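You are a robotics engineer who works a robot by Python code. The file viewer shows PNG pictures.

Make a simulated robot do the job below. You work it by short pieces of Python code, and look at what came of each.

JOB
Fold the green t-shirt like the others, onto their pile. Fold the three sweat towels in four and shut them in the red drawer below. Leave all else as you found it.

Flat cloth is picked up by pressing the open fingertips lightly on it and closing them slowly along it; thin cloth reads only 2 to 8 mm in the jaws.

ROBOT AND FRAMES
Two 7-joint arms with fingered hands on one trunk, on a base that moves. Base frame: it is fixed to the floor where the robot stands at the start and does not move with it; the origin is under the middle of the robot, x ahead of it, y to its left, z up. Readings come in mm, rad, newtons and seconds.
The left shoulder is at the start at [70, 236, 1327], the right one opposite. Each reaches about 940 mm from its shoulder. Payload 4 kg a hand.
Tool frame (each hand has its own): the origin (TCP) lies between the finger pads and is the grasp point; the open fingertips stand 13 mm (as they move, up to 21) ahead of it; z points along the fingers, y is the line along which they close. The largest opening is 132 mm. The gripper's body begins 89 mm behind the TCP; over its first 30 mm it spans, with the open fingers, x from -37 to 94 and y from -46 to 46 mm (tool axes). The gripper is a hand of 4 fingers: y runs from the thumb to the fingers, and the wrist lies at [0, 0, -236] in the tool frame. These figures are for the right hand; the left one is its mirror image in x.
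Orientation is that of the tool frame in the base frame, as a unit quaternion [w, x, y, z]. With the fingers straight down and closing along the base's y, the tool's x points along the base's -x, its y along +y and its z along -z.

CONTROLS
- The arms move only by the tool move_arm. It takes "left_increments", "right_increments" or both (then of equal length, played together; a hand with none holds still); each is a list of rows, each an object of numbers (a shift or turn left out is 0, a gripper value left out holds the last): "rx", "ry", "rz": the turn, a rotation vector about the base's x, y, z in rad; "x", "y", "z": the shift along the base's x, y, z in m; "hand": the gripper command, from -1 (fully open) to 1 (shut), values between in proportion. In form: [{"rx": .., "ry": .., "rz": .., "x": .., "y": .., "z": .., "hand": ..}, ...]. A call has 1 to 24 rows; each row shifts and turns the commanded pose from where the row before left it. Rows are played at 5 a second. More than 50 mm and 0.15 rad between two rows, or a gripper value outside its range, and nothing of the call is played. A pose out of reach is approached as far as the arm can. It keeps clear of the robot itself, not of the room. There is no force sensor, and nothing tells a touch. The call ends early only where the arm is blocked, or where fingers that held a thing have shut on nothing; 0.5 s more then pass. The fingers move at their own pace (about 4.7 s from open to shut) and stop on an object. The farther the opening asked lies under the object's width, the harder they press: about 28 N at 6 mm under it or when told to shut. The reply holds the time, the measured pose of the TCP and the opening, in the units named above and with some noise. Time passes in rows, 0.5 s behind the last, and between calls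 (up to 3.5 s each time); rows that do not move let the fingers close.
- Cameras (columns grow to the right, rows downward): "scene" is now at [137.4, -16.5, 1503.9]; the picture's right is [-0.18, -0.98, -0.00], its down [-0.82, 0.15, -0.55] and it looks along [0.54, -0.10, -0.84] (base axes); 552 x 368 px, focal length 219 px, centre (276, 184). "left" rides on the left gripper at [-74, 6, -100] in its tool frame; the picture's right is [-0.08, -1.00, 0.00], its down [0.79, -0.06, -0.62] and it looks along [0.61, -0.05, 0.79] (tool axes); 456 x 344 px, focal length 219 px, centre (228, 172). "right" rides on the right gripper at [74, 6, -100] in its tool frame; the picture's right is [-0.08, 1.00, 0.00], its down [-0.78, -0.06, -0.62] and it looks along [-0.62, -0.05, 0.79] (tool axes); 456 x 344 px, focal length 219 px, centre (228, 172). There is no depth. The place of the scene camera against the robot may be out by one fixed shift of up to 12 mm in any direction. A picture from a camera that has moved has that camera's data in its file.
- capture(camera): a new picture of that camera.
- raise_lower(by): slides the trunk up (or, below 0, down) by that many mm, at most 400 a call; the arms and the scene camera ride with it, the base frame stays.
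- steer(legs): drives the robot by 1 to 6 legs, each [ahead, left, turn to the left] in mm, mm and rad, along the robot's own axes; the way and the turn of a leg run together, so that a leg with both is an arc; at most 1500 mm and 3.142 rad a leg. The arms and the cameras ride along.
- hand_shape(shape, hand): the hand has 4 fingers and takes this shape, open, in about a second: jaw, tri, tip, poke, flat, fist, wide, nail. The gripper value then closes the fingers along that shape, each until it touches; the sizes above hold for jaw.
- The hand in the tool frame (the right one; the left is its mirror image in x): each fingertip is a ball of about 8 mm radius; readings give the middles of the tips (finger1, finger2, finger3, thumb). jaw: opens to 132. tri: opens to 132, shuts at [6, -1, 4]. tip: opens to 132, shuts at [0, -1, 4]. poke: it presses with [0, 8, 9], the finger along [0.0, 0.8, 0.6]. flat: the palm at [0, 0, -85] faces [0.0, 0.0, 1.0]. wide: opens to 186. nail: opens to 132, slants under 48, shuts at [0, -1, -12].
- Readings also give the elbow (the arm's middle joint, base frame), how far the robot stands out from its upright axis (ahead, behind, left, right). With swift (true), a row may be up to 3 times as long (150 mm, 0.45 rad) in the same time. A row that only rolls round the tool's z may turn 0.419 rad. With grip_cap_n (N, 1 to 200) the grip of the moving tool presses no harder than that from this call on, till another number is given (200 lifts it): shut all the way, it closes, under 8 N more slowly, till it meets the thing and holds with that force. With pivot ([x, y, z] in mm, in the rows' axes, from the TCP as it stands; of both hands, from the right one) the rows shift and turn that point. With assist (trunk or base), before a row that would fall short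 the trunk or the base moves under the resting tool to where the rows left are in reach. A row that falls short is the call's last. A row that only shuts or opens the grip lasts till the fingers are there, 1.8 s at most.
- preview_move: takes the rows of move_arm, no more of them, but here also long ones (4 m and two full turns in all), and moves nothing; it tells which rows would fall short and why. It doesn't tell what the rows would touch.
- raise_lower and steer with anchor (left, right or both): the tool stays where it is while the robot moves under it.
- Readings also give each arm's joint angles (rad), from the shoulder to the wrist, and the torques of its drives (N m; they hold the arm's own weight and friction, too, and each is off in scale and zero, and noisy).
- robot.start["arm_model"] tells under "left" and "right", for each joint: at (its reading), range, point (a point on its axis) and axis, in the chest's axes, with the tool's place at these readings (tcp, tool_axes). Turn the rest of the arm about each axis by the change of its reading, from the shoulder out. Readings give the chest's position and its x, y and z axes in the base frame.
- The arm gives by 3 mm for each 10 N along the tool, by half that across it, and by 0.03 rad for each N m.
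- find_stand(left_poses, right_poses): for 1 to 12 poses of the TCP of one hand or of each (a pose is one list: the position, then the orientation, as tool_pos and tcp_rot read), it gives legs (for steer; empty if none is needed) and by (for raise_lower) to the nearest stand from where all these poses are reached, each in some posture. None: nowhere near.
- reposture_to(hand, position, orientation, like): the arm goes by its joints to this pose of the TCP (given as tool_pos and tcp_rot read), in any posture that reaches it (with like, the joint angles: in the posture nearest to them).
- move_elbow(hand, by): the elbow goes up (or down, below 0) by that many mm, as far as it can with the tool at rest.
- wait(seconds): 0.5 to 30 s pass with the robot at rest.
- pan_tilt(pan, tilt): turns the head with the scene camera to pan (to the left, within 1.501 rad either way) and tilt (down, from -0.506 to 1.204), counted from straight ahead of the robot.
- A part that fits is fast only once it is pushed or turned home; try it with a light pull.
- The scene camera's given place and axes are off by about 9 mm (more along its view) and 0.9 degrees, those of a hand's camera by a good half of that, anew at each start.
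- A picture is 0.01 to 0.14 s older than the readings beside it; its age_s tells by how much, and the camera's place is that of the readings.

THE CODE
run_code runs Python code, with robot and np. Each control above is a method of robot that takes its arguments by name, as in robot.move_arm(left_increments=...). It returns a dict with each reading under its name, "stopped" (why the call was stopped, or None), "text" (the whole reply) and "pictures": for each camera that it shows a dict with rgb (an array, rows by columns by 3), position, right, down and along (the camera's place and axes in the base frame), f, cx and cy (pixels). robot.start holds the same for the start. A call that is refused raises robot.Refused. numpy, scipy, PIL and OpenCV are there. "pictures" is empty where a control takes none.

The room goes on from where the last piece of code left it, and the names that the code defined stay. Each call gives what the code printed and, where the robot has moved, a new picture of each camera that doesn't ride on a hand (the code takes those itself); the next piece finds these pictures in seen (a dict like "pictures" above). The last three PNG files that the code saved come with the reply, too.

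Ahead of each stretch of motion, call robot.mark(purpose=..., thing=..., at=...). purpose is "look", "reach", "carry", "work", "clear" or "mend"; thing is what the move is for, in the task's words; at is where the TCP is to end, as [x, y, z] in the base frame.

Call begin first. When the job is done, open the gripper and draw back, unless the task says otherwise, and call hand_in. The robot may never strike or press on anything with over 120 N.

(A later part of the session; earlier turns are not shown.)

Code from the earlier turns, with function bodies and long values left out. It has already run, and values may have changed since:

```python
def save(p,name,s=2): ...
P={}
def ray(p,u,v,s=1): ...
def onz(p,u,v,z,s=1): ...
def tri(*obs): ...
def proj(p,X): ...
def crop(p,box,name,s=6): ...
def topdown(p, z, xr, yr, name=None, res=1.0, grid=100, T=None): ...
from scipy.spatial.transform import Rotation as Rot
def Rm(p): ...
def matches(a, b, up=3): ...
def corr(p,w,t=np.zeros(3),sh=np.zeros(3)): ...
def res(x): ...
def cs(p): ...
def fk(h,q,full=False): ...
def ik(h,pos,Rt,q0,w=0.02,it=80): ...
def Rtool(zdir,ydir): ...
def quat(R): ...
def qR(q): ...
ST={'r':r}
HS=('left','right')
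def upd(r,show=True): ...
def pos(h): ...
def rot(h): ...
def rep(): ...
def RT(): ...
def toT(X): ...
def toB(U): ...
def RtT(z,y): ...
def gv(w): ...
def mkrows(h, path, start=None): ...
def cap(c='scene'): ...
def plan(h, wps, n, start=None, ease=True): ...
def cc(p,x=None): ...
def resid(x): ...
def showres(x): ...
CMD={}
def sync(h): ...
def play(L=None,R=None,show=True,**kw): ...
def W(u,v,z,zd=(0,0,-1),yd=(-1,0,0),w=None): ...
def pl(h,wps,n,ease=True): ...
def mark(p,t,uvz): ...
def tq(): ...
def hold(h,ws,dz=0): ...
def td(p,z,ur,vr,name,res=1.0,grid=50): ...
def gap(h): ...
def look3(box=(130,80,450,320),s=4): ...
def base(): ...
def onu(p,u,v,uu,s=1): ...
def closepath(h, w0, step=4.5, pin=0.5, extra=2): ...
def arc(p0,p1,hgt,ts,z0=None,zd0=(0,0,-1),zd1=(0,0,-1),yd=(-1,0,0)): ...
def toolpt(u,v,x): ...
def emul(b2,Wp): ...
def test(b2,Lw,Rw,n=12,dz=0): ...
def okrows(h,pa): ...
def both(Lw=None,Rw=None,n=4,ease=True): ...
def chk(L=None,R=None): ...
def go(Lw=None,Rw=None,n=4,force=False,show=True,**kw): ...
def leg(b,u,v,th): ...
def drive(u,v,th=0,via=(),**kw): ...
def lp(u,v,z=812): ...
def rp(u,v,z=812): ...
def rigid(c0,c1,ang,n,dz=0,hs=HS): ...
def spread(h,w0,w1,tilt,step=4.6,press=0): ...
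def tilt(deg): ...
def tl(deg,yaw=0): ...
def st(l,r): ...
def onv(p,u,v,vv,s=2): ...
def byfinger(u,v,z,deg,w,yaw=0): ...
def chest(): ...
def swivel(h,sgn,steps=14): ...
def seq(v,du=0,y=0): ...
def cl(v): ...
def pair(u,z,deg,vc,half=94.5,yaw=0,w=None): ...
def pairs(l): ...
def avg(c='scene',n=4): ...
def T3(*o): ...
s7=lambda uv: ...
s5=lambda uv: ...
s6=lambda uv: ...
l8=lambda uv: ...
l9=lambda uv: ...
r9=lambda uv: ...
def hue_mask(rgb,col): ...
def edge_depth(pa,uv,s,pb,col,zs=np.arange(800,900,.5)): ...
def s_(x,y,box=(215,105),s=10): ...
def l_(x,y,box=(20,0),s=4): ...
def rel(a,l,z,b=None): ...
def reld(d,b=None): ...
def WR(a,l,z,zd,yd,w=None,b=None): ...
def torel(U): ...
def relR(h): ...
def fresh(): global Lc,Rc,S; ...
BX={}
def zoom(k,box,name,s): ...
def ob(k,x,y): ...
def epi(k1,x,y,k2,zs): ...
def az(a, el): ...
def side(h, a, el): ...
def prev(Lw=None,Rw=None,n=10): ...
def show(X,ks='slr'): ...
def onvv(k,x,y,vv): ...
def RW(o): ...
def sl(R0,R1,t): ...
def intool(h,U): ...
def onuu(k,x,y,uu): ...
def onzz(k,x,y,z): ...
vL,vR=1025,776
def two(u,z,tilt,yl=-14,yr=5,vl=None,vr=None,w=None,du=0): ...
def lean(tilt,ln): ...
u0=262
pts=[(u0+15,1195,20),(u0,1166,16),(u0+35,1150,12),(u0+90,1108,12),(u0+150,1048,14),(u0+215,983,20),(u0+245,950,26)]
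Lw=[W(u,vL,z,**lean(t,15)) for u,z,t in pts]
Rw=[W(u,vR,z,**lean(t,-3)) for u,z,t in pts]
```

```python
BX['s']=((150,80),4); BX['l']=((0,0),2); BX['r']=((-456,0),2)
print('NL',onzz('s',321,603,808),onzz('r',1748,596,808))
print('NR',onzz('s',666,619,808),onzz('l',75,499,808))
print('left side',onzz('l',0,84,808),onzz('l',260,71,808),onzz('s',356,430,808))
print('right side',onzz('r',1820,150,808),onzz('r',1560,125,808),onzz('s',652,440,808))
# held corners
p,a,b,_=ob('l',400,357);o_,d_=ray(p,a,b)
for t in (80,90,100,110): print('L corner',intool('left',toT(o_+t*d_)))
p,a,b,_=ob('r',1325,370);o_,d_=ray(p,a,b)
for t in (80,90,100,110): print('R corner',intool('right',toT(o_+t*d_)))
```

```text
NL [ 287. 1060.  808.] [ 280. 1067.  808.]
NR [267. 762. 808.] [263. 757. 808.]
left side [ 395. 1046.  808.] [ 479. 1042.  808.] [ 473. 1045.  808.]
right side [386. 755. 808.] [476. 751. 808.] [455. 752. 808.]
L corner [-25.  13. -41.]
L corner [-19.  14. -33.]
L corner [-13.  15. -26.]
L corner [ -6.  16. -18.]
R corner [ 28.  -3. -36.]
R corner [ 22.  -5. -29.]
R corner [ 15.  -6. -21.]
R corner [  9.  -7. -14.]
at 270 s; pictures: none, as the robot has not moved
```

```python
def toolray(h,k,x,y,xt):
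    p,a,b,_=ob(k,x,y);o_,d_=ray(p,a,b); o_=rot(h).T@(o_-pos(h)); d_=rot(h).T@d_; return (o_+d_*(xt-o_[0])/d_[0]).round(1)
print('finger PIP',toolray('right','r',1536,341,33),'DIP',toolray('right','r',1420,265,32),'tip',toolray('right','r',1340,275,23))
print('PIP rim',toolray('right','r',1587,345,33))
print('thumb PIP',toolray('right','r',1153,441,10),'DIP',toolray('right','r',1285,360,9))
print(ST['r']['right_fingertips'],ST['r']['left_fingertips'])
```

```text
finger PIP [ 33.   33.5 -37.6] DIP [32.  17.2 -6. ] tip [23.  -2.8  8.2]
PIP rim [ 33.   41.3 -39.4]
thumb PIP [ 10.  -42.5 -34.9] DIP [  9.  -17.9  -9.2]
[[22.9, -0.3, 1.0], [-0.5, 13.6, 6.6], [-22.7, 3.2, 2.7], [-0.5, -4.9, 0.7]] [[-22.7, -5.2, 2.6], [0.0, 11.8, 8.4], [23.6, -0.9, 2.9], [-0.2, -6.3, 2.7]]
at 270 s; pictures: none, as the robot has not moved
```

```python
def foldpath(pts,ue,Lf,Rf,lnL=15,lnR=-3,ylL=-12,ylR=2):
    # pts: (d,h,tilt); last one is replaced by the exact targets
    L0=toT(CMD['left'][0]);R0=toT(CMD['right'][0]); d0=(L0[0]+R0[0])/2-ue; d1=(Lf[0]+Rf[0])/2-ue; Lw=[];Rw=[]
    for d,h,t in pts:
        a=np.clip((d0-d)/(d0-d1),0,1); du=(L0[0]-R0[0])*(1-a)+a*(Lf[0]-Rf[0])
        for out,p0,pf,sg,ln,yw in((Lw,L0,Lf,1,lnL,ylL),(Rw,R0,Rf,-1,lnR,ylR)):
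            o=lean(t,ln*(1-a)); Q=Rot.from_euler('z',np.radians(yw*a)).as_matrix()
            out.append(W(ue+d+sg*du/2,p0[1]+a*(pf[1]-p0[1]),805+h,Q@o['zd'],Q@o['yd']))
    return Lw,Rw
ue=274.5
Lw,Rw=foldpath([(195,152,32),(150,148,40),(105,125,47),(65,88,52),(40,55,55),(29,37,55)],ue,(311,1033),(296,785),ylL=-16,ylR=0)
mark('work','teal sweat towel, first fold',(303,909,842))
ok=go(Lw,Rw,n=14); print(ok,gap('left'),gap('right'))
look3((150,80,410,300),4)
```

```text
t 273.6 stop None base [494.5, 520.6, -0.117] chest z 1325.4
  left uvz [ 309.7 1032.1  840.3] w 0.0 z [ 0.78 -0.23 -0.58] y [-0.55  0.16 -0.82] q [ 0.97  0.8  -2.15  1.99  0.76 -0.87 -2.04]
  right uvz [296.3 785.7 841.7] w 0.0 z [ 0.82  0.01 -0.57] y [-0.57  0.   -0.82] q [ 1.41  0.28 -2.46  1.99 -0.65 -1.44 -0.08]
  err {'left': [-1.3, -0.9, -1.7], 'right': [0.3, 0.7, -0.3]}
True 19.0 18.5
at 274 s; pictures: scene, a.png, b.png
```

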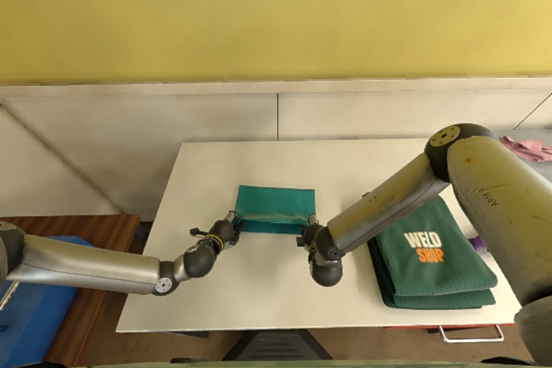

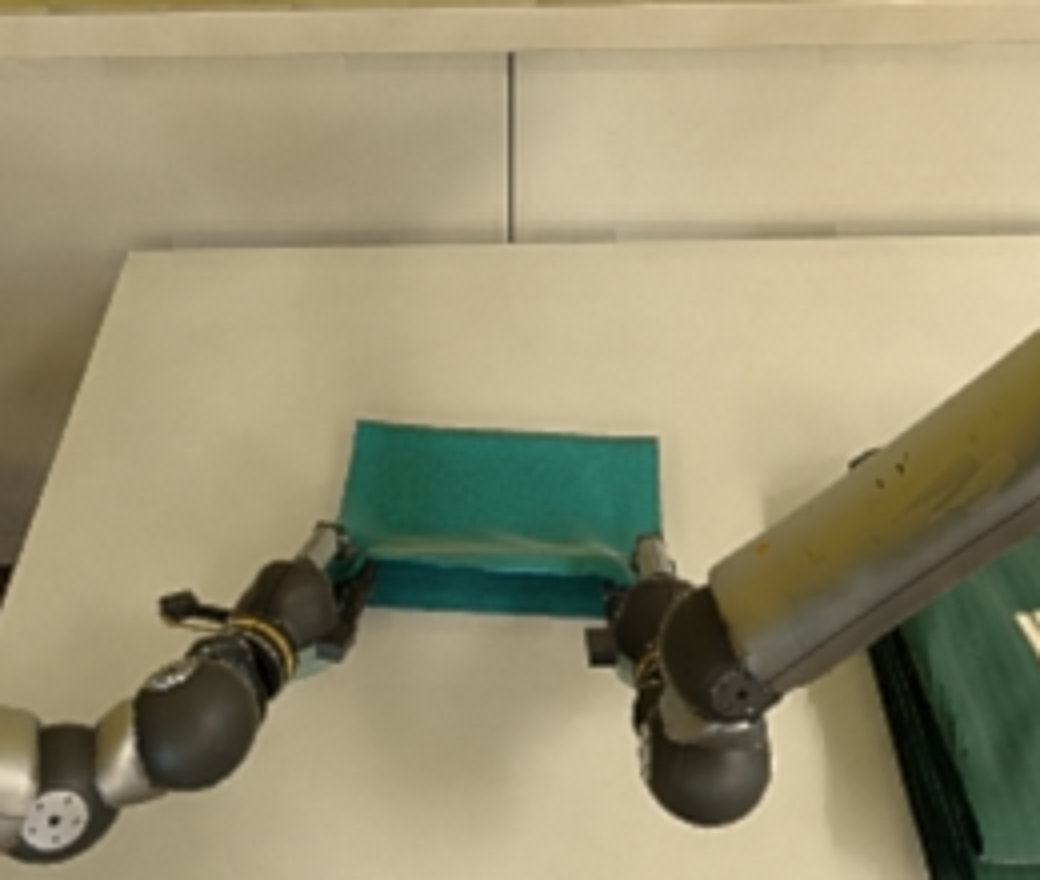

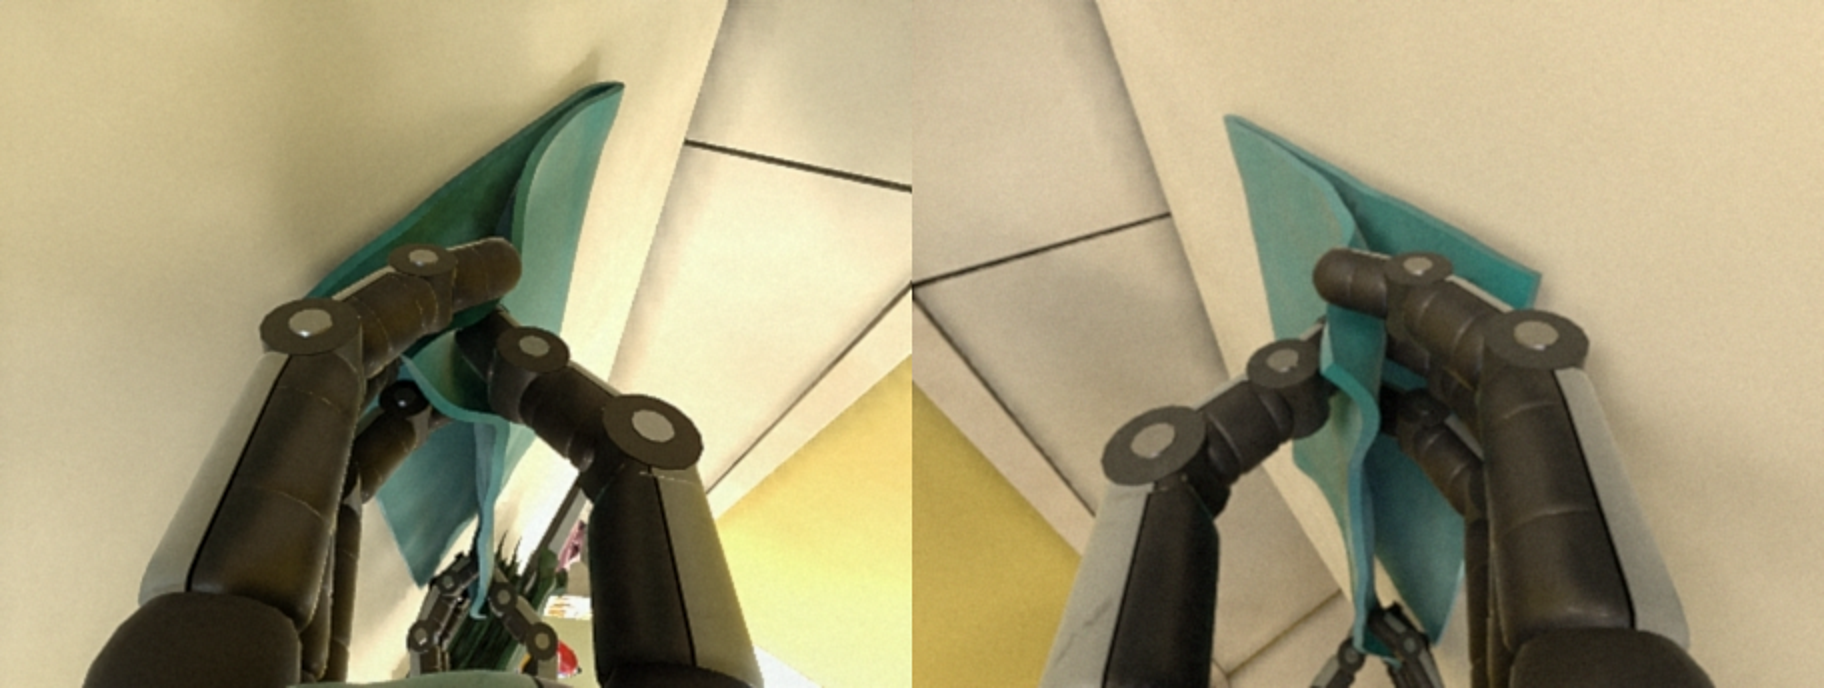

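```python
print('fold L',onzz('s',358,421,812),onzz('l',622,85,811),'fold R',onzz('s',658,437,812),onzz('r',1226,117,811))
print('NR',onzz('r',1541,273,807),onzz('l',418,586,807),'NL',onzz('r',1437,645,807))
print('near edge',onzz('s',480,611,807))
print('top edge mid',[onzz('s',490,566,z).tolist() for z in (845,855,865)])
print('top edge L cam',[onvv('l',487,520,v).tolist() for v in (960,930,900)],'R cam',[onvv('r',1358,560,v).tolist() for v in (860,890,920)])
print('side L',[onvv('l',x,y,1050).tolist() for x,y in((560,115),(530,160),(515,220))])
print('side R',[onvv('r',x,y,760).tolist() for x,y in((1290,155),(1335,195),(1352,235))])
```

```text
fold L [ 481. 1044.  812.] [ 495. 1028.  811.] fold R [455. 747. 812.] [448. 745. 811.]
NR [265. 758. 807.] [264. 760. 807.] NL [ 290. 1066.  807.]
near edge [277. 922. 807.]
top edge mid [[300.0, 912.0, 845.0], [295.0, 912.0, 855.0], [290.0, 912.0, 865.0]]
top edge L cam [[287.0, 960.0, 861.0], [294.0, 930.0, 855.0], [301.0, 900.0, 850.0]] R cam [[281.0, 860.0, 859.0], [295.0, 890.0, 853.0], [308.0, 920.0, 847.0]]
side L [[408.0, 1050.0, 818.0], [374.0, 1050.0, 825.0], [343.0, 1050.0, 837.0]]
side R [[413.0, 760.0, 797.0], [351.0, 760.0, 811.0], [318.0, 760.0, 826.0]]
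at 274 s; pictures: none, as the robot has not moved
```

```python
def shift(h,d,w=None,R=None): return (CMD[h][0]+RT()@np.array(d,float),CMD[h][1] if R is None else R,w)
def release_fold(back=(-1,0.06),wopen=24):
    L=[shift('left',(0,0,dz),w) for dz,w in((1,8),(2,14),(3,20),(4,wopen),(4,wopen))]; R=[shift('right',(0,0,dz),w) for dz,w in((1,8),(2,14),(3,20),(4,wopen),(4,wopen))]
    for d,dz in((8,4),(18,5),(30,7),(44,11),(62,22),(78,45),(88,75)):
        L.append(shift('left',(back[0]*d,back[1]*d+0.1*d,dz),wopen)); R.append(shift('right',(back[0]*d,back[1]*d-0.1*d,dz),wopen))
    return L,R
L,R=release_fold()
mark('clear','teal sweat towel',(215,909,915))
if chk(L,R): play(L,R)
look3((150,80,410,300),4)
```

```text
t 277.1 stop None base [494.5, 520.6, -0.117] chest z 1325.1
  left uvz [ 222.1 1045.4  916.3] w 23.5 z [ 0.79 -0.23 -0.57] y [-0.55  0.16 -0.82] q [ 0.75  0.93 -2.09  2.36  1.24 -0.87 -2.67]
  right uvz [207.6 781.6 915.9] w 24.1 z [ 0.82  0.01 -0.57] y [-0.57  0.   -0.82] q [ 1.2   0.58 -2.17  2.35 -0.63 -1.76 -0.46]
  err {'left': [-0.9, -1.6, -0.7], 'right': [-0.4, 0.1, -1.1]}
at 277 s; pictures: scene, a.png, b.png
```

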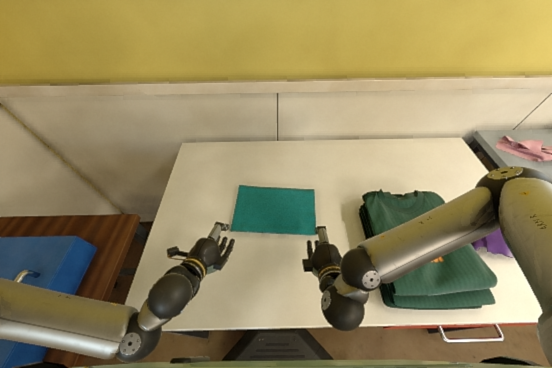

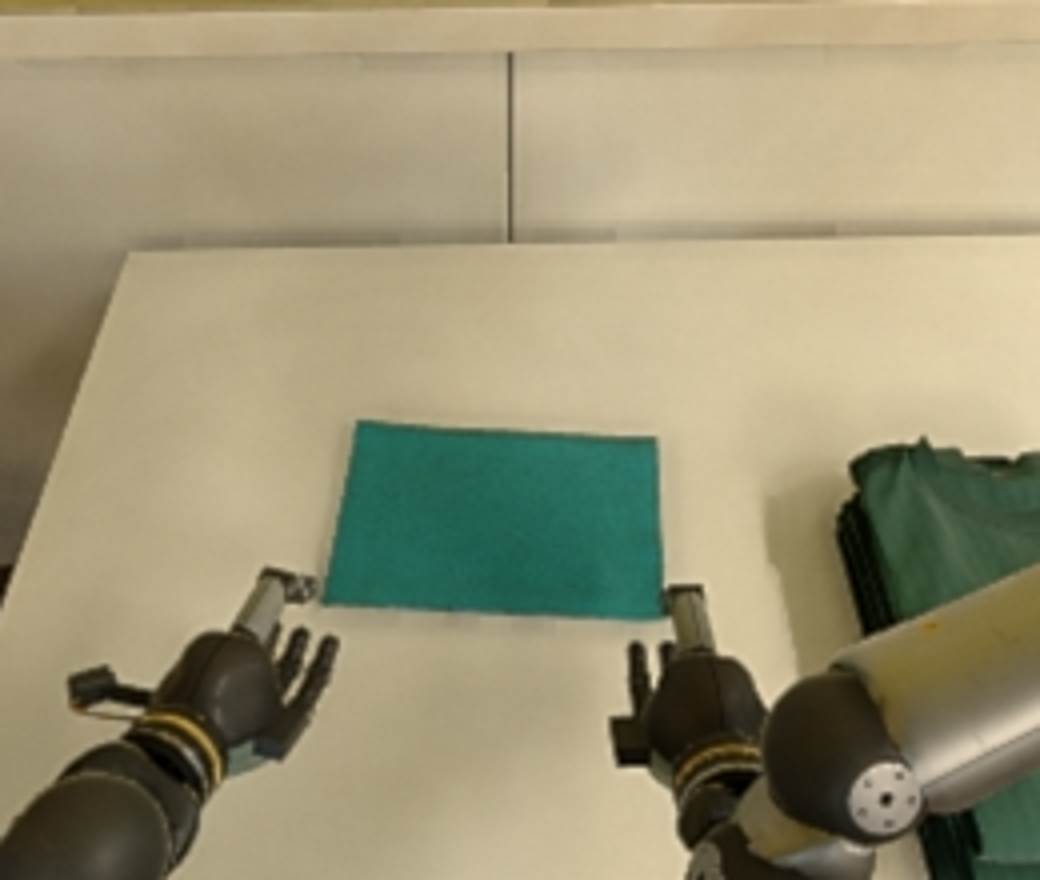

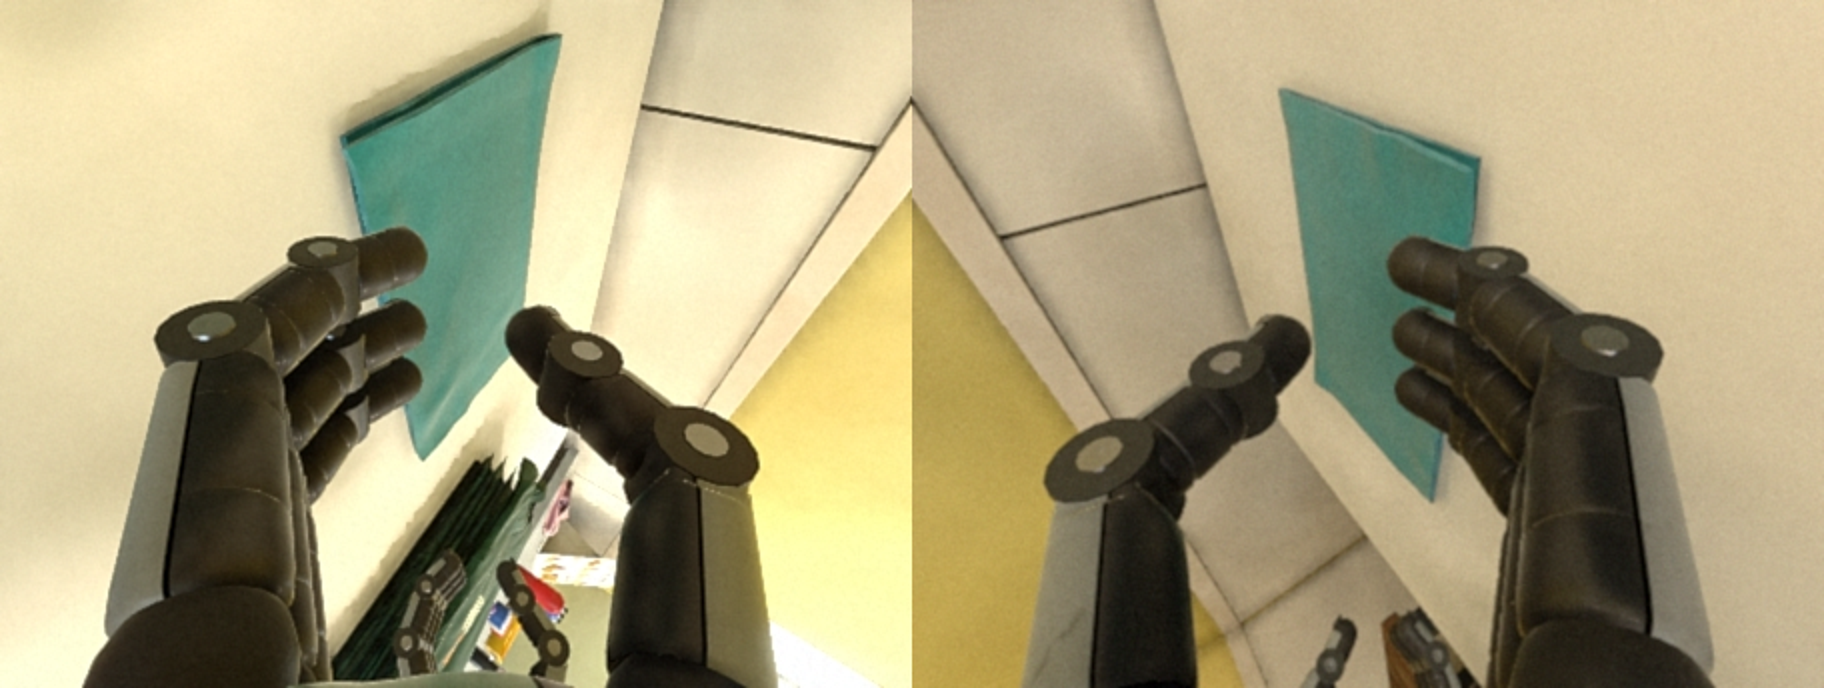

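```python
for h in HS: print(h,'elbow',toT(ST['r'][h+'_elbow']).round(0))
Lw=[W(250,1100,1010,w=30,**tl(20,-5))]; Rw=[W(250,720,1010,w=50,**tl(30,0))]
r=prev(Lw,Rw,6)
p=cap(); crop(p,(360,290,552,368),'a.png',6)
```

```text
left elbow [  19. 1401. 1148.]
right elbow [ 148.  495. 1200.]
6 ['left hand would fall short: row 3, 4, 5 (row 3: joint 4 at its end (1 is at the shoulder); short by 20.0 mm and 0.122 rad; another posture of the arm reaches the last pose; with assist the robot looks for a place from which the rows are in reach)']
at 277 s; pictures: scene, a.png
```

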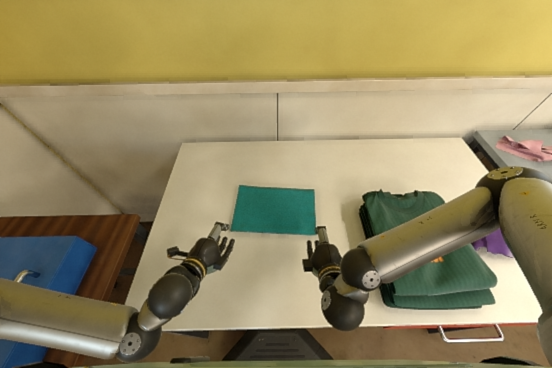

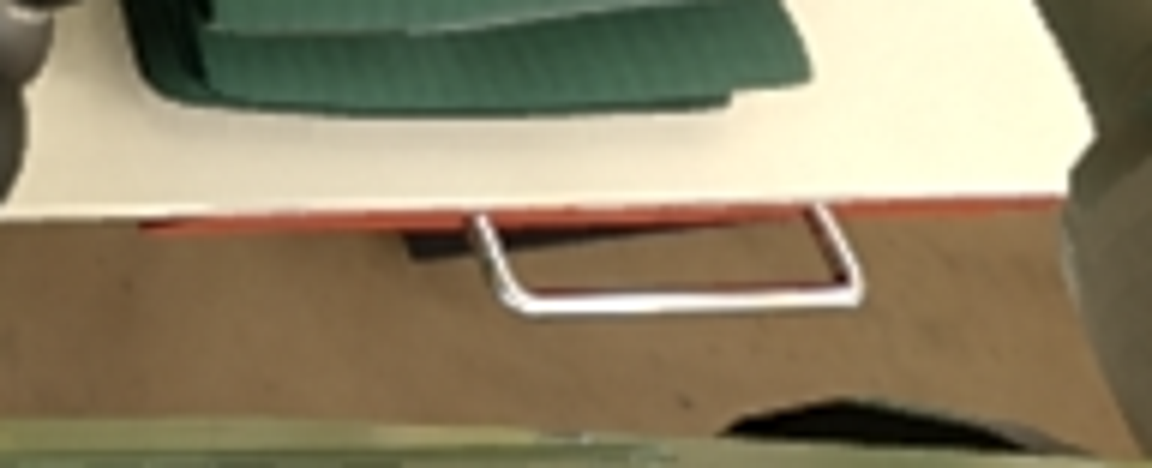

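```python
Lw=[W(300,1080,960,w=30,**tl(48,-12)),W(340,1090,1000,w=30,**tl(30,-8))]; Rw=[W(260,740,960,w=40,**tl(48,0)),W(300,720,1000,w=50,**tl(40,0))]
r=prev(Lw,Rw,6)
print(robot.start['text'][:1500])
```

```text
6 ['every row is in reach']
time_s: 0.0
left_tool_pos: [471.1, 121.2, 866.0]
left_tcp_rot: [0.002, 0.0, 1.0, -0.002]
left_gripper_width: 131.9
left_shape: jaw
left_fingertips: [[-23.1, 74.2, 4.6], [0.6, 73.5, 4.7], [22.7, 74.1, 5.1], [-0.7, -75.8, 3.9]]
left_joint angles: [0.129, 0.01, -0.333, 1.873, 0.134, -1.986, 1.778]
left_joint torques: [10.81, -1.75, 0.18, 7.27, -0.13, 0.02, 0.09]
left_elbow: [143.9, 228.9, 986.1]
right_tool_pos: [491.0, -259.3, 882.2]
right_tcp_rot: [0.0, 0.003, 1.0, 0.002]
right_gripper_width: 131.9
right_shape: jaw
right_fingertips: [[23.1, 74.0, 5.1], [-0.2, 74.3, 4.6], [-23.4, 73.4, 4.8], [0.2, -75.4, 3.7]]
right_joint angles: [1.487, 0.822, -1.871, 1.785, -1.223, -0.133, 0.955]
right_joint torques: [19.06, 0.08, 8.26, 0.35, -0.38, -0.04, 0.02]
right_elbow: [326.9, -469.0, 1296.0]
trunk travel left (down, up): [-806.0, 134.0]
robot x, y, heading: [-2.0, -2.2, -0.001]
stands out: [570.0, 290.0, 300.0, 550.0]
chest position: [4.3, -1.2, 1326.5]
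chest axes: [[1.0, 0.0, -0.0031], [0.0, 1.0, 0.0009], [0.0031, -0.0009, 1.0]]
head pan, tilt: [-0.182, 0.988]
at 277 s; pictures: scene
```

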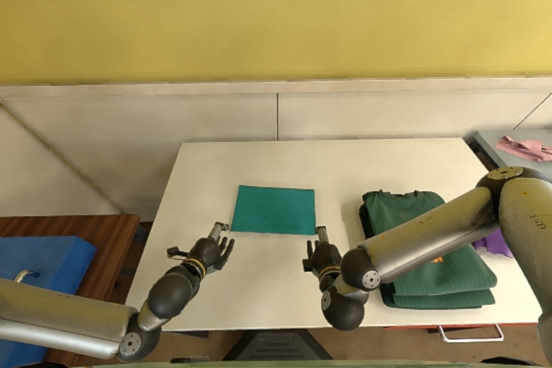

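```python
mark('reach','red drawer',(-140,270,1000))
ok=go(Lw,Rw,n=6,show=False)
drive(-640,450,0)
look3((150,120,450,368),4)
```

```text
t 284.3 stop None base [9.1, 115.8, -0.111] chest z 1325.8
  left uvz [-103.9  633.7  999.3] w 29.1 z [ 0.5  -0.07 -0.87] y [-0.86  0.12 -0.5 ] q [ 1.56  0.88 -1.72  2.18 -1.21 -0.57 -0.49]
  right uvz [-141.2  265.1  999.7] w 49.6 z [ 0.64  0.01 -0.76] y [-0.76 -0.   -0.64] q [ 0.06  0.52 -0.58  2.4   0.52 -1.59 -2.91]
  base uv [-639.32  446.73    0.  ]
at 284 s; pictures: scene, a.png, b.png
```

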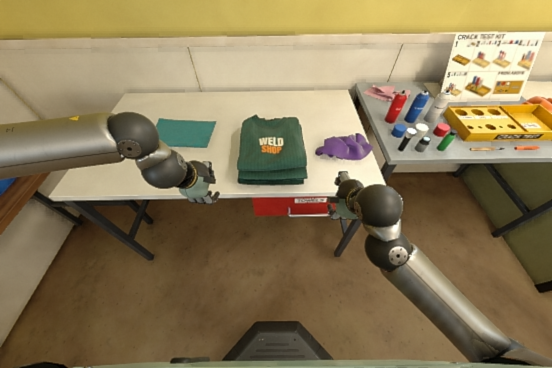

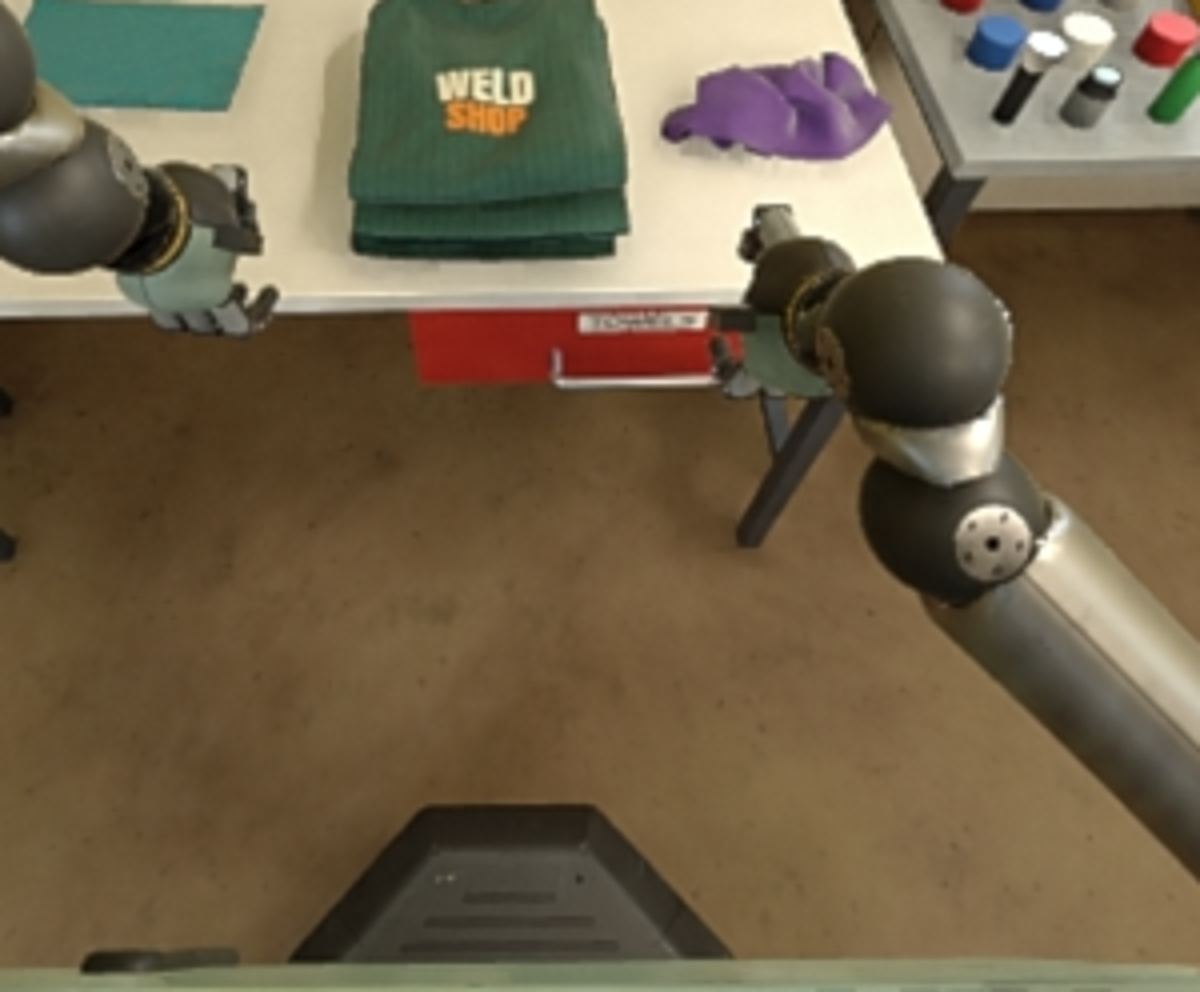

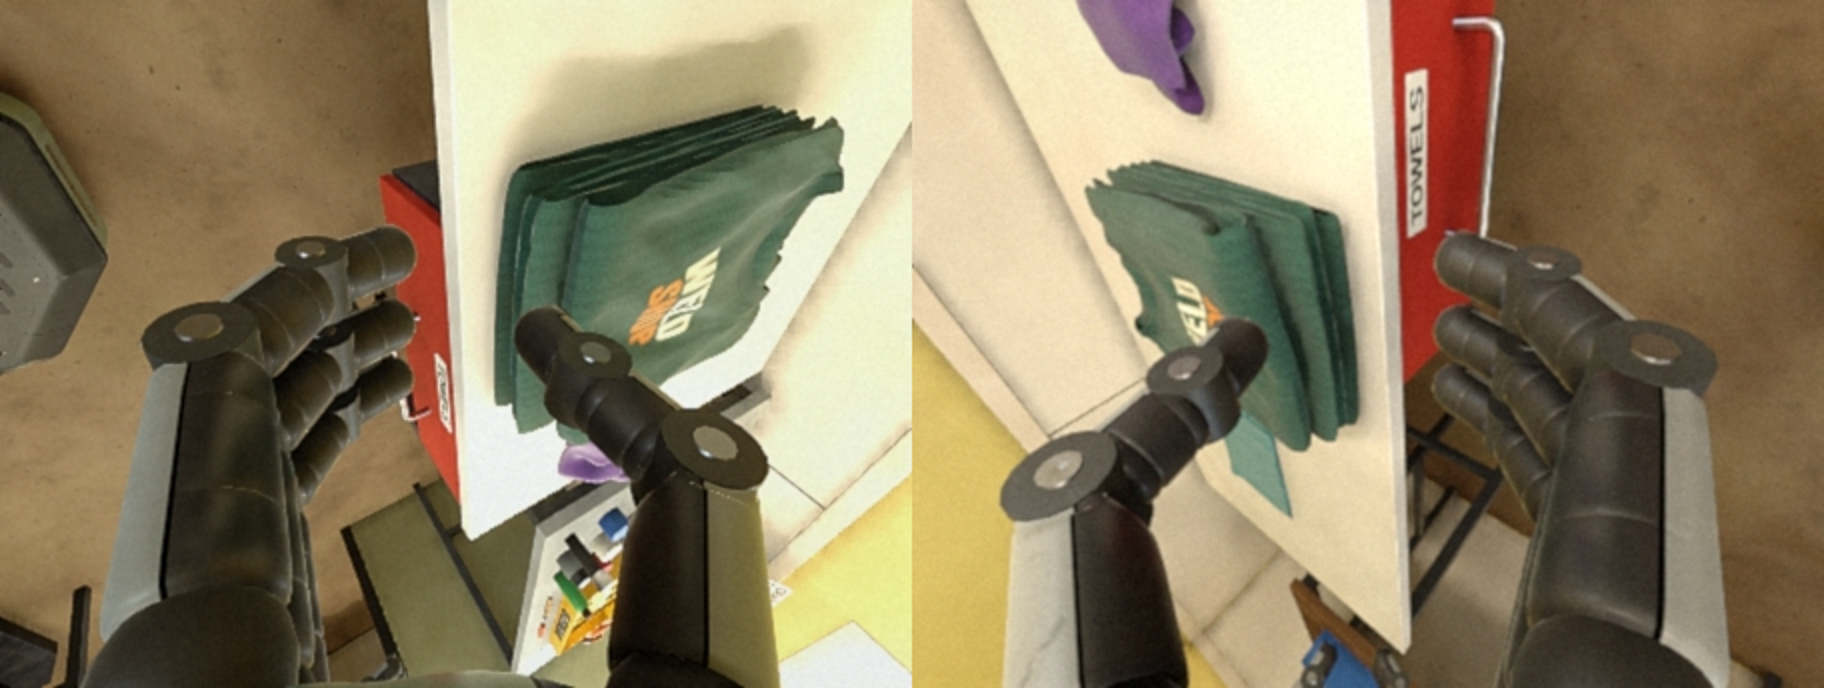

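```python
fresh()
zoom('s',(240,185,345,235),'a.png',10)
zoom('l',(180,70,250,280),'c.png',5)
zoom('r',(225,0,315,210),'d.png',5)
print('right elbow',toT(ST['r']['right_elbow']).round(0))
```

```text
right elbow [-525.   52. 1019.]
at 284 s; pictures: a.png, c.png, d.png
```

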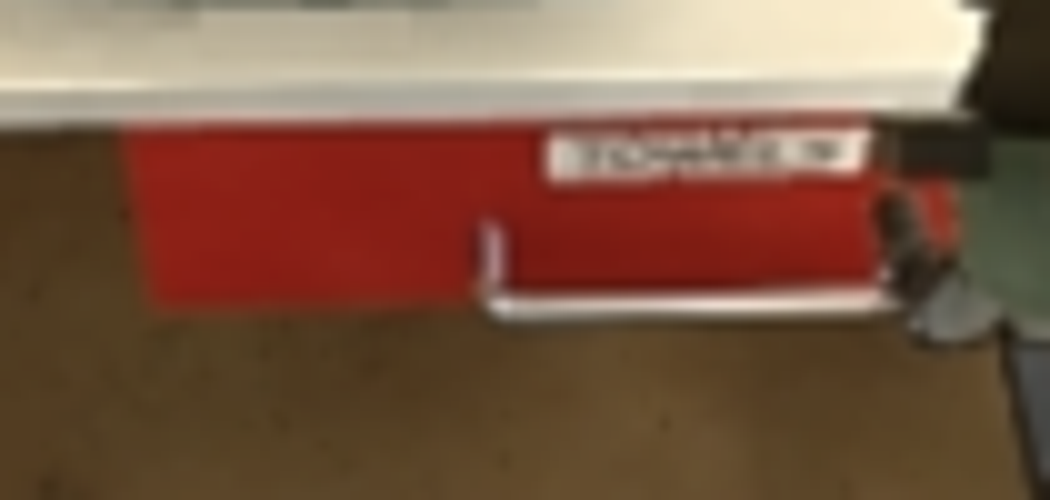

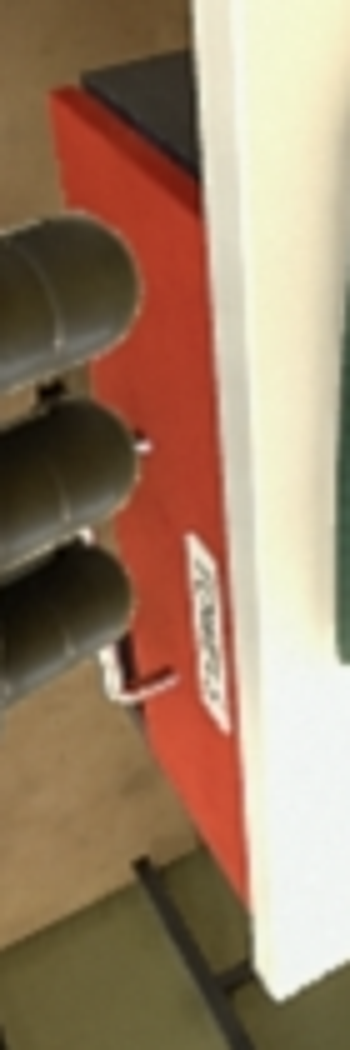

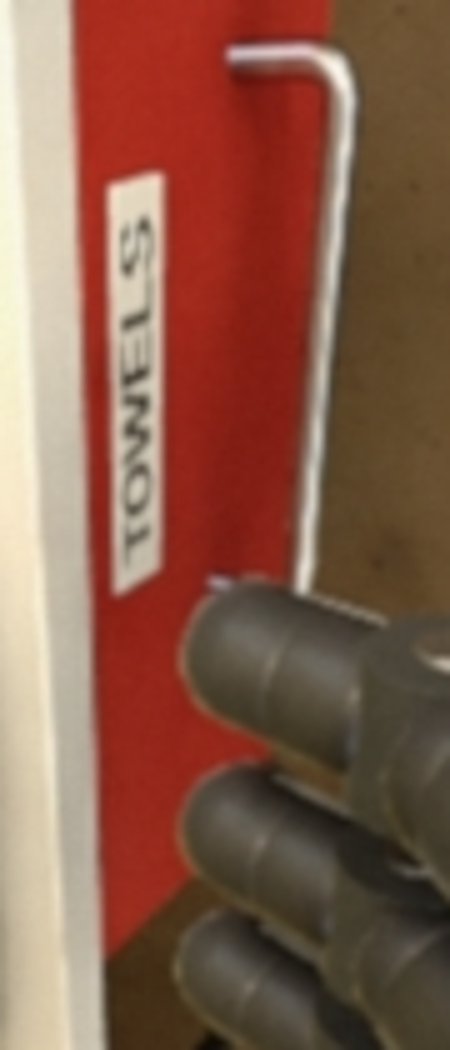

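```python
print('R post base',T3(ob('l',174,680),ob('r',230,58)))
print('L post base',T3(ob('l',148,446),ob('r',212,583)),T3(ob('s',490,226),ob('r',212,583)),T3(ob('s',490,226),ob('l',148,446)))
print('R corner',T3(ob('l',118,697),ob('r',335,66)))
for z in (665,672,680):
    print(z,'bar',onzz('r',340,130,z),onzz('r',303,560,z),onzz('s',520,308,z),onzz('s',860,300,z))
print('front BL',T3(ob('l',50,90),ob('s',153,311)))
print('label',T3(ob('l',186,535),ob('r',160,570)),T3(ob('l',228,733),ob('r',108,186)))
```

```text
R post base (array([  8., 205., 694.]), [4.2, 4.2])
L post base (array([  9., 382., 691.]), [2.9, 2.9]) (array([ 15., 387., 680.]), [3.2, 3.2]) (array([  3., 388., 696.]), [1.0, 1.0])
R corner (array([-27., 208., 690.]), [4.3, 4.3])
665 bar [-13. 227. 665.] [-15. 376. 665.] [-22. 375. 665.] [-20. 226. 665.]
672 bar [-17. 226. 672.] [-19. 373. 672.] [-25. 376. 672.] [-24. 228. 672.]
680 bar [-21. 225. 680.] [-23. 369. 680.] [-30. 376. 680.] [-28. 230. 680.]
front BL (array([  2., 539., 628.]), [2.4, 2.4])
label (array([  5., 359., 735.]), [3.1, 3.1]) (array([  8., 230., 761.]), [3.5, 3.5])
at 284 s; pictures: none, as the robot has not moved
```

```python
for yaw in (0,12):
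  for tilt in (50,):
    o=tl(tilt,yaw); pf=np.array([-30,295,688.])+4*o['zd']
    Rw=[W(-130,285,860,w=36,**tl(45,yaw)),W(*(pf-70*o['zd']),w=36,**o),W(*pf,w=36,**o),W(*(pf-[330,0,0]),w=36,**o)]
    print(yaw,tilt,end=' '); r=prev(None,Rw,20)
```

```text
0 50 22 ['every row is in reach']
12 50 22 ['every row is in reach']
at 284 s; pictures: scene
```

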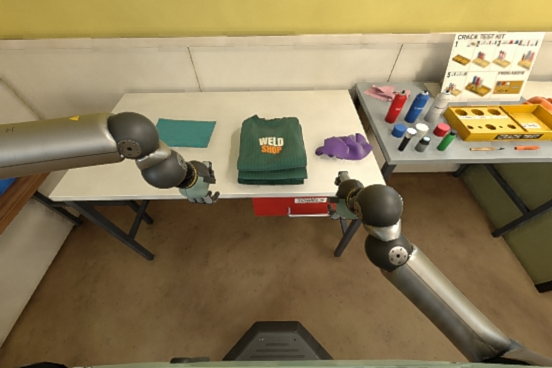

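```python
o=tl(50,0); pf=np.array([-30,295,688.])+4*o['zd']
mark('reach','red drawer handle',pf)
ok=go(None,[W(-130,285,860,w=36,**tl(45,0)),W(*(pf-55*o['zd']),w=36,**o)],n=8)
P['r0']=P['r']; BX['r0']=BX['r']
fresh()
zoom('s',(240,165,360,255),'a.png',8)
zoom('r',(100,0,400,344),'d.png',3)
```

```text
t 286.4 stop None base [9.1, 115.8, -0.111] chest z 1325.5
  left uvz [-103.7  634.   999. ] w 29.1 z [ 0.5  -0.07 -0.87] y [-0.86  0.12 -0.5 ] q [ 1.56  0.88 -1.72  2.18 -1.21 -0.57 -0.49]
  right uvz [-69.4 294.8 720.2] w 35.8 z [ 0.77  0.   -0.64] y [-0.64  0.   -0.77] q [ 0.2   0.48 -1.05  1.48  0.48 -0.68 -2.38]
  err {'right': [-0.3, -0.2, -0.6]}
at 286 s; pictures: scene, a.png, d.png
```

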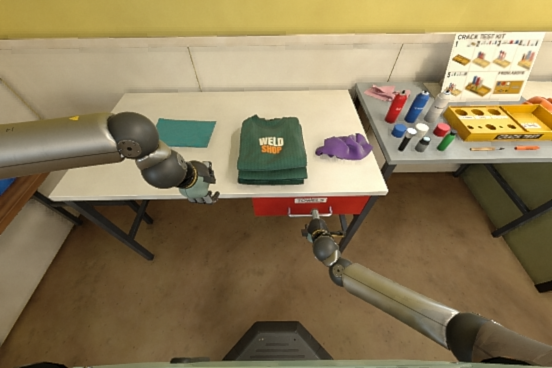

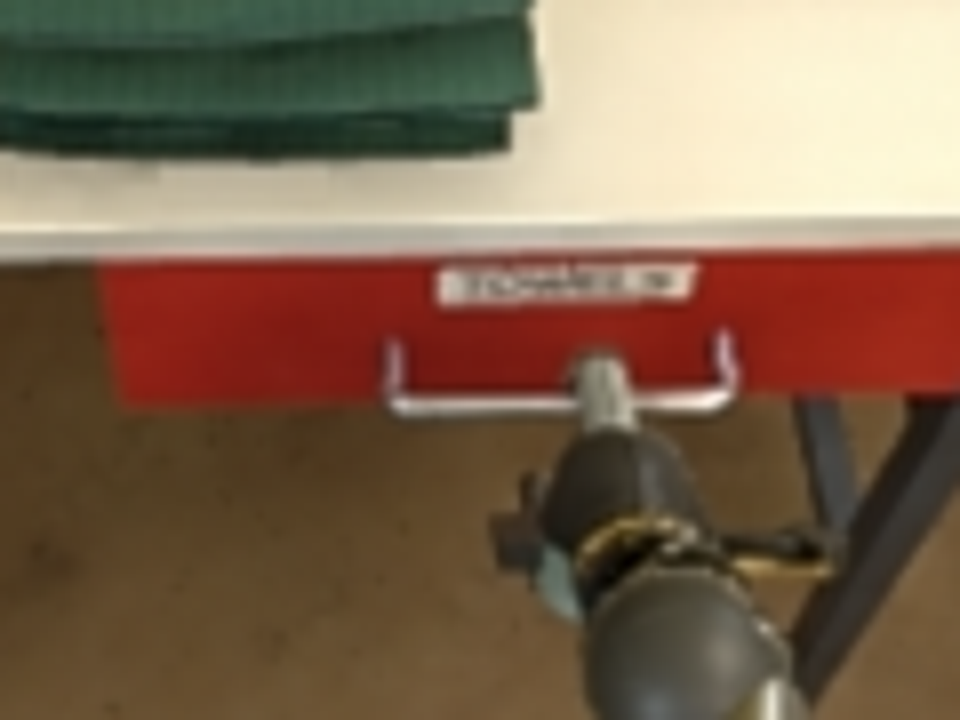

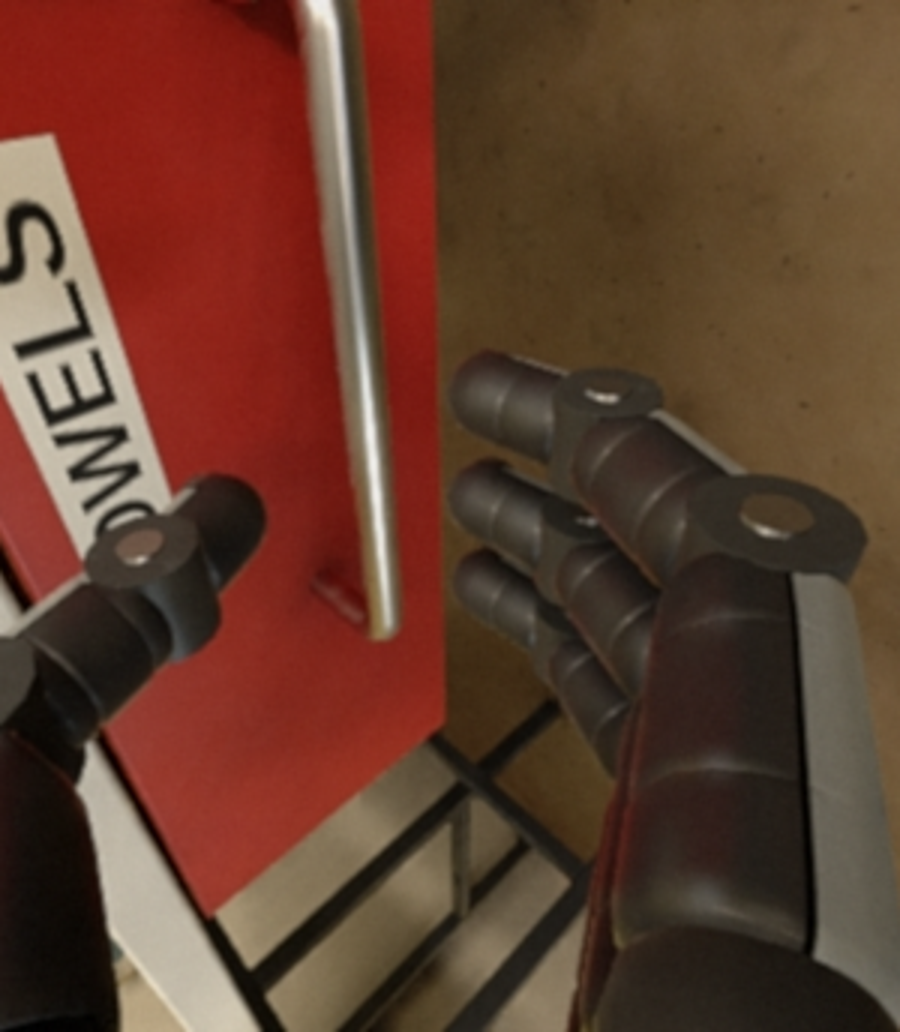

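```python
print('L post',T3(ob('r0',212,583),ob('r',318,584)),T3(ob('s',393,343),ob('r',318,584)))
print('L corner',T3(ob('s',398,407),ob('r',383,630)))
# bar line: intersect planes from r0 and r
def plane(k,a,b):
    p,x,y,_=ob(k,*a);o1,d1=ray(p,x,y);p,x,y,_=ob(k,*b);_,d2=ray(p,x,y);n=np.cross(d1,d2);n/=np.linalg.norm(n);return RT().T@n,toT(o1)
pls=[plane('r0',(340,130),(303,560)),plane('r',(333,60),(382,600)),plane('s',(420,407),(700,402))]
for idx in((0,1),(1,2),(0,1,2)):
    A=np.array([[pls[i][0][0],pls[i][0][2]] for i in idx]); b=np.array([pls[i][0]@pls[i][1]-pls[i][0][1]*295 for i in idx])
    x=np.linalg.lstsq(A,b,rcond=None)[0]; print(idx,x.round(1),intool('right',(x[0],295,x[1])))
print('front BL',T3(ob('s',125,408),ob('r',444,722)),'TL',[onuu('r',210,915,u_).tolist() for u_ in (4,8)])
```

```text
L post (array([ 13., 385., 687.]), [1.3, 1.3]) (array([  9., 386., 686.]), [2.9, 2.9])
L corner (array([-28., 385., 684.]), [4.1, 4.1])
(0, 1) [-22.7 682.6] [-0. -1. 60.]
(1, 2) [-37.4 693.6] [-0. -0. 42.]
(0, 1, 2) [-28.8 686.5] [-0. -0. 53.]
front BL (array([  9., 538., 622.]), [4.2, 4.2]) TL [[4.0, 519.0, 773.0], [8.0, 527.0, 773.0]]
at 286 s; pictures: none, as the robot has not moved
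```

```python
p1=toT(CMD['right'][0])+60*o['zd']
R=pl('right',[W(*p1,w=30,**o)],4)
play(None,R,show=False)
play(None,hold('right',[22,14,6,0,0,0]),grip_cap_n=25)
print(gap('right'))
mark('work','red drawer, pull it open',p1-[300,0,0])
play(None,[shift('right',(-d,0,0)) for d in (4,12,24,40)])
tq()
P['r']=cap('right');zoom('r',(100,0,400,344),'d.png',2)
```

```text
t 291.0 stop None base [9.2, 115.8, -0.111] chest z 1325.7
  left uvz [-102.9  634.2  998.8] w 29.1 z [ 0.5  -0.07 -0.87] y [-0.86  0.12 -0.5 ] q [ 1.56  0.88 -1.72  2.19 -1.21 -0.57 -0.48]
  right uvz [-20.  293.7 680.1] w 2.0 z [ 0.76  0.   -0.64] y [-0.64  0.   -0.76] q [ 0.3   0.36 -1.02  1.18  0.37 -0.55 -2.31]
  err {'right': [3.1, -1.3, -2.1]}
9.8
t 292.3 stop None base [9.0, 115.8, -0.111] chest z 1326.0
  left uvz [-103.6  633.8  998.8] w 29.1 z [ 0.5  -0.07 -0.87] y [-0.86  0.12 -0.5 ] q [ 1.56  0.88 -1.72  2.18 -1.21 -0.57 -0.49]
  right uvz [-63.4 293.2 679.3] w 0.0 z [ 0.76  0.   -0.65] y [-0.65  0.   -0.76] q [ 0.21  0.41 -1.04  1.3   0.46 -0.57 -2.35]
  err {'right': [-0.3, -1.8, -2.9]}
  tq left [15.39, 0.68, 8.13, 0.01, 0.47, -0.38, 0.07] [[-23.4, 23.3, 5.5], [0.0, 22.9, 4.4], [23.1, 23.2, 5.8], [-0.8, -24.1, 3.3]]
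  tq right [14.8, -0.12, 4.66, 8.26, 1.47, 1.28, 0.07] [[22.8, 1.4, 2.3], [0.0, 9.9, 4.9], [-22.7, 1.4, 3.3], [-0.6, -0.1, -0.9]]
at 292 s; pictures: scene, d.png
```

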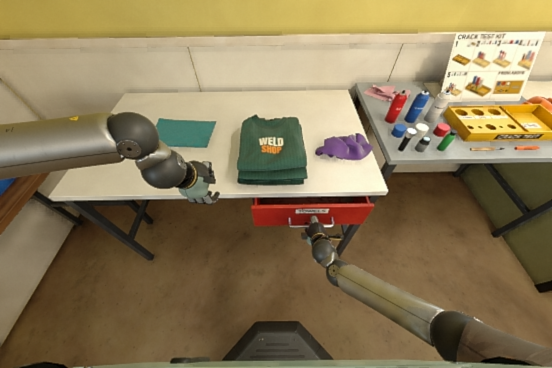

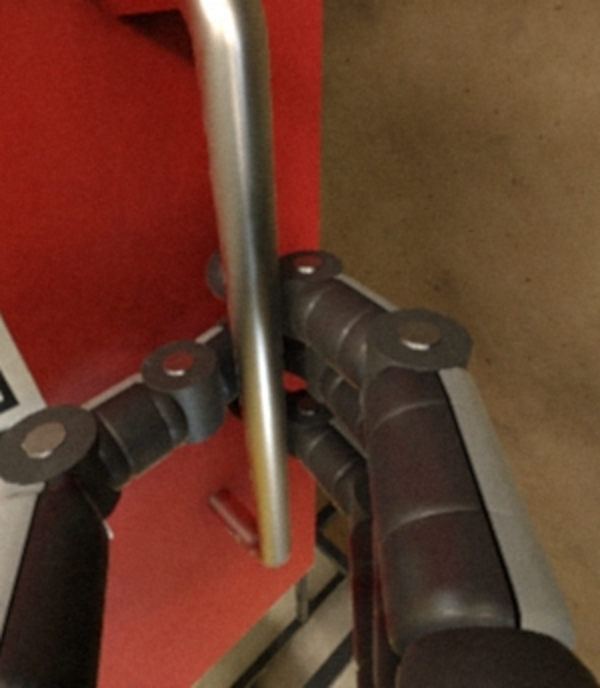

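```python
play(None,pl('right',[shift('right',(-160,0,-2))],8))
print('  tq',ST['r']['right_joint torques'])
look3((200,150,420,330),5)
```

```text
t 294.3 stop None base [9.1, 115.8, -0.111] chest z 1325.7
  left uvz [-103.5  633.5  998.7] w 29.1 z [ 0.5  -0.07 -0.87] y [-0.86  0.12 -0.5 ] q [ 1.56  0.88 -1.72  2.18 -1.21 -0.57 -0.49]
  right uvz [-221.2  292.9  678.4] w 0.0 z [ 0.77  0.   -0.64] y [-0.64  0.   -0.77] q [-0.04  0.53 -1.2   1.57  0.83 -0.55 -2.5 ]
  err {'right': [1.9, -2.1, -1.8]}
  tq [5.77, 0.57, 1.75, 9.13, 1.11, 1.83, 0.08]
at 294 s; pictures: scene, a.png, b.png
```

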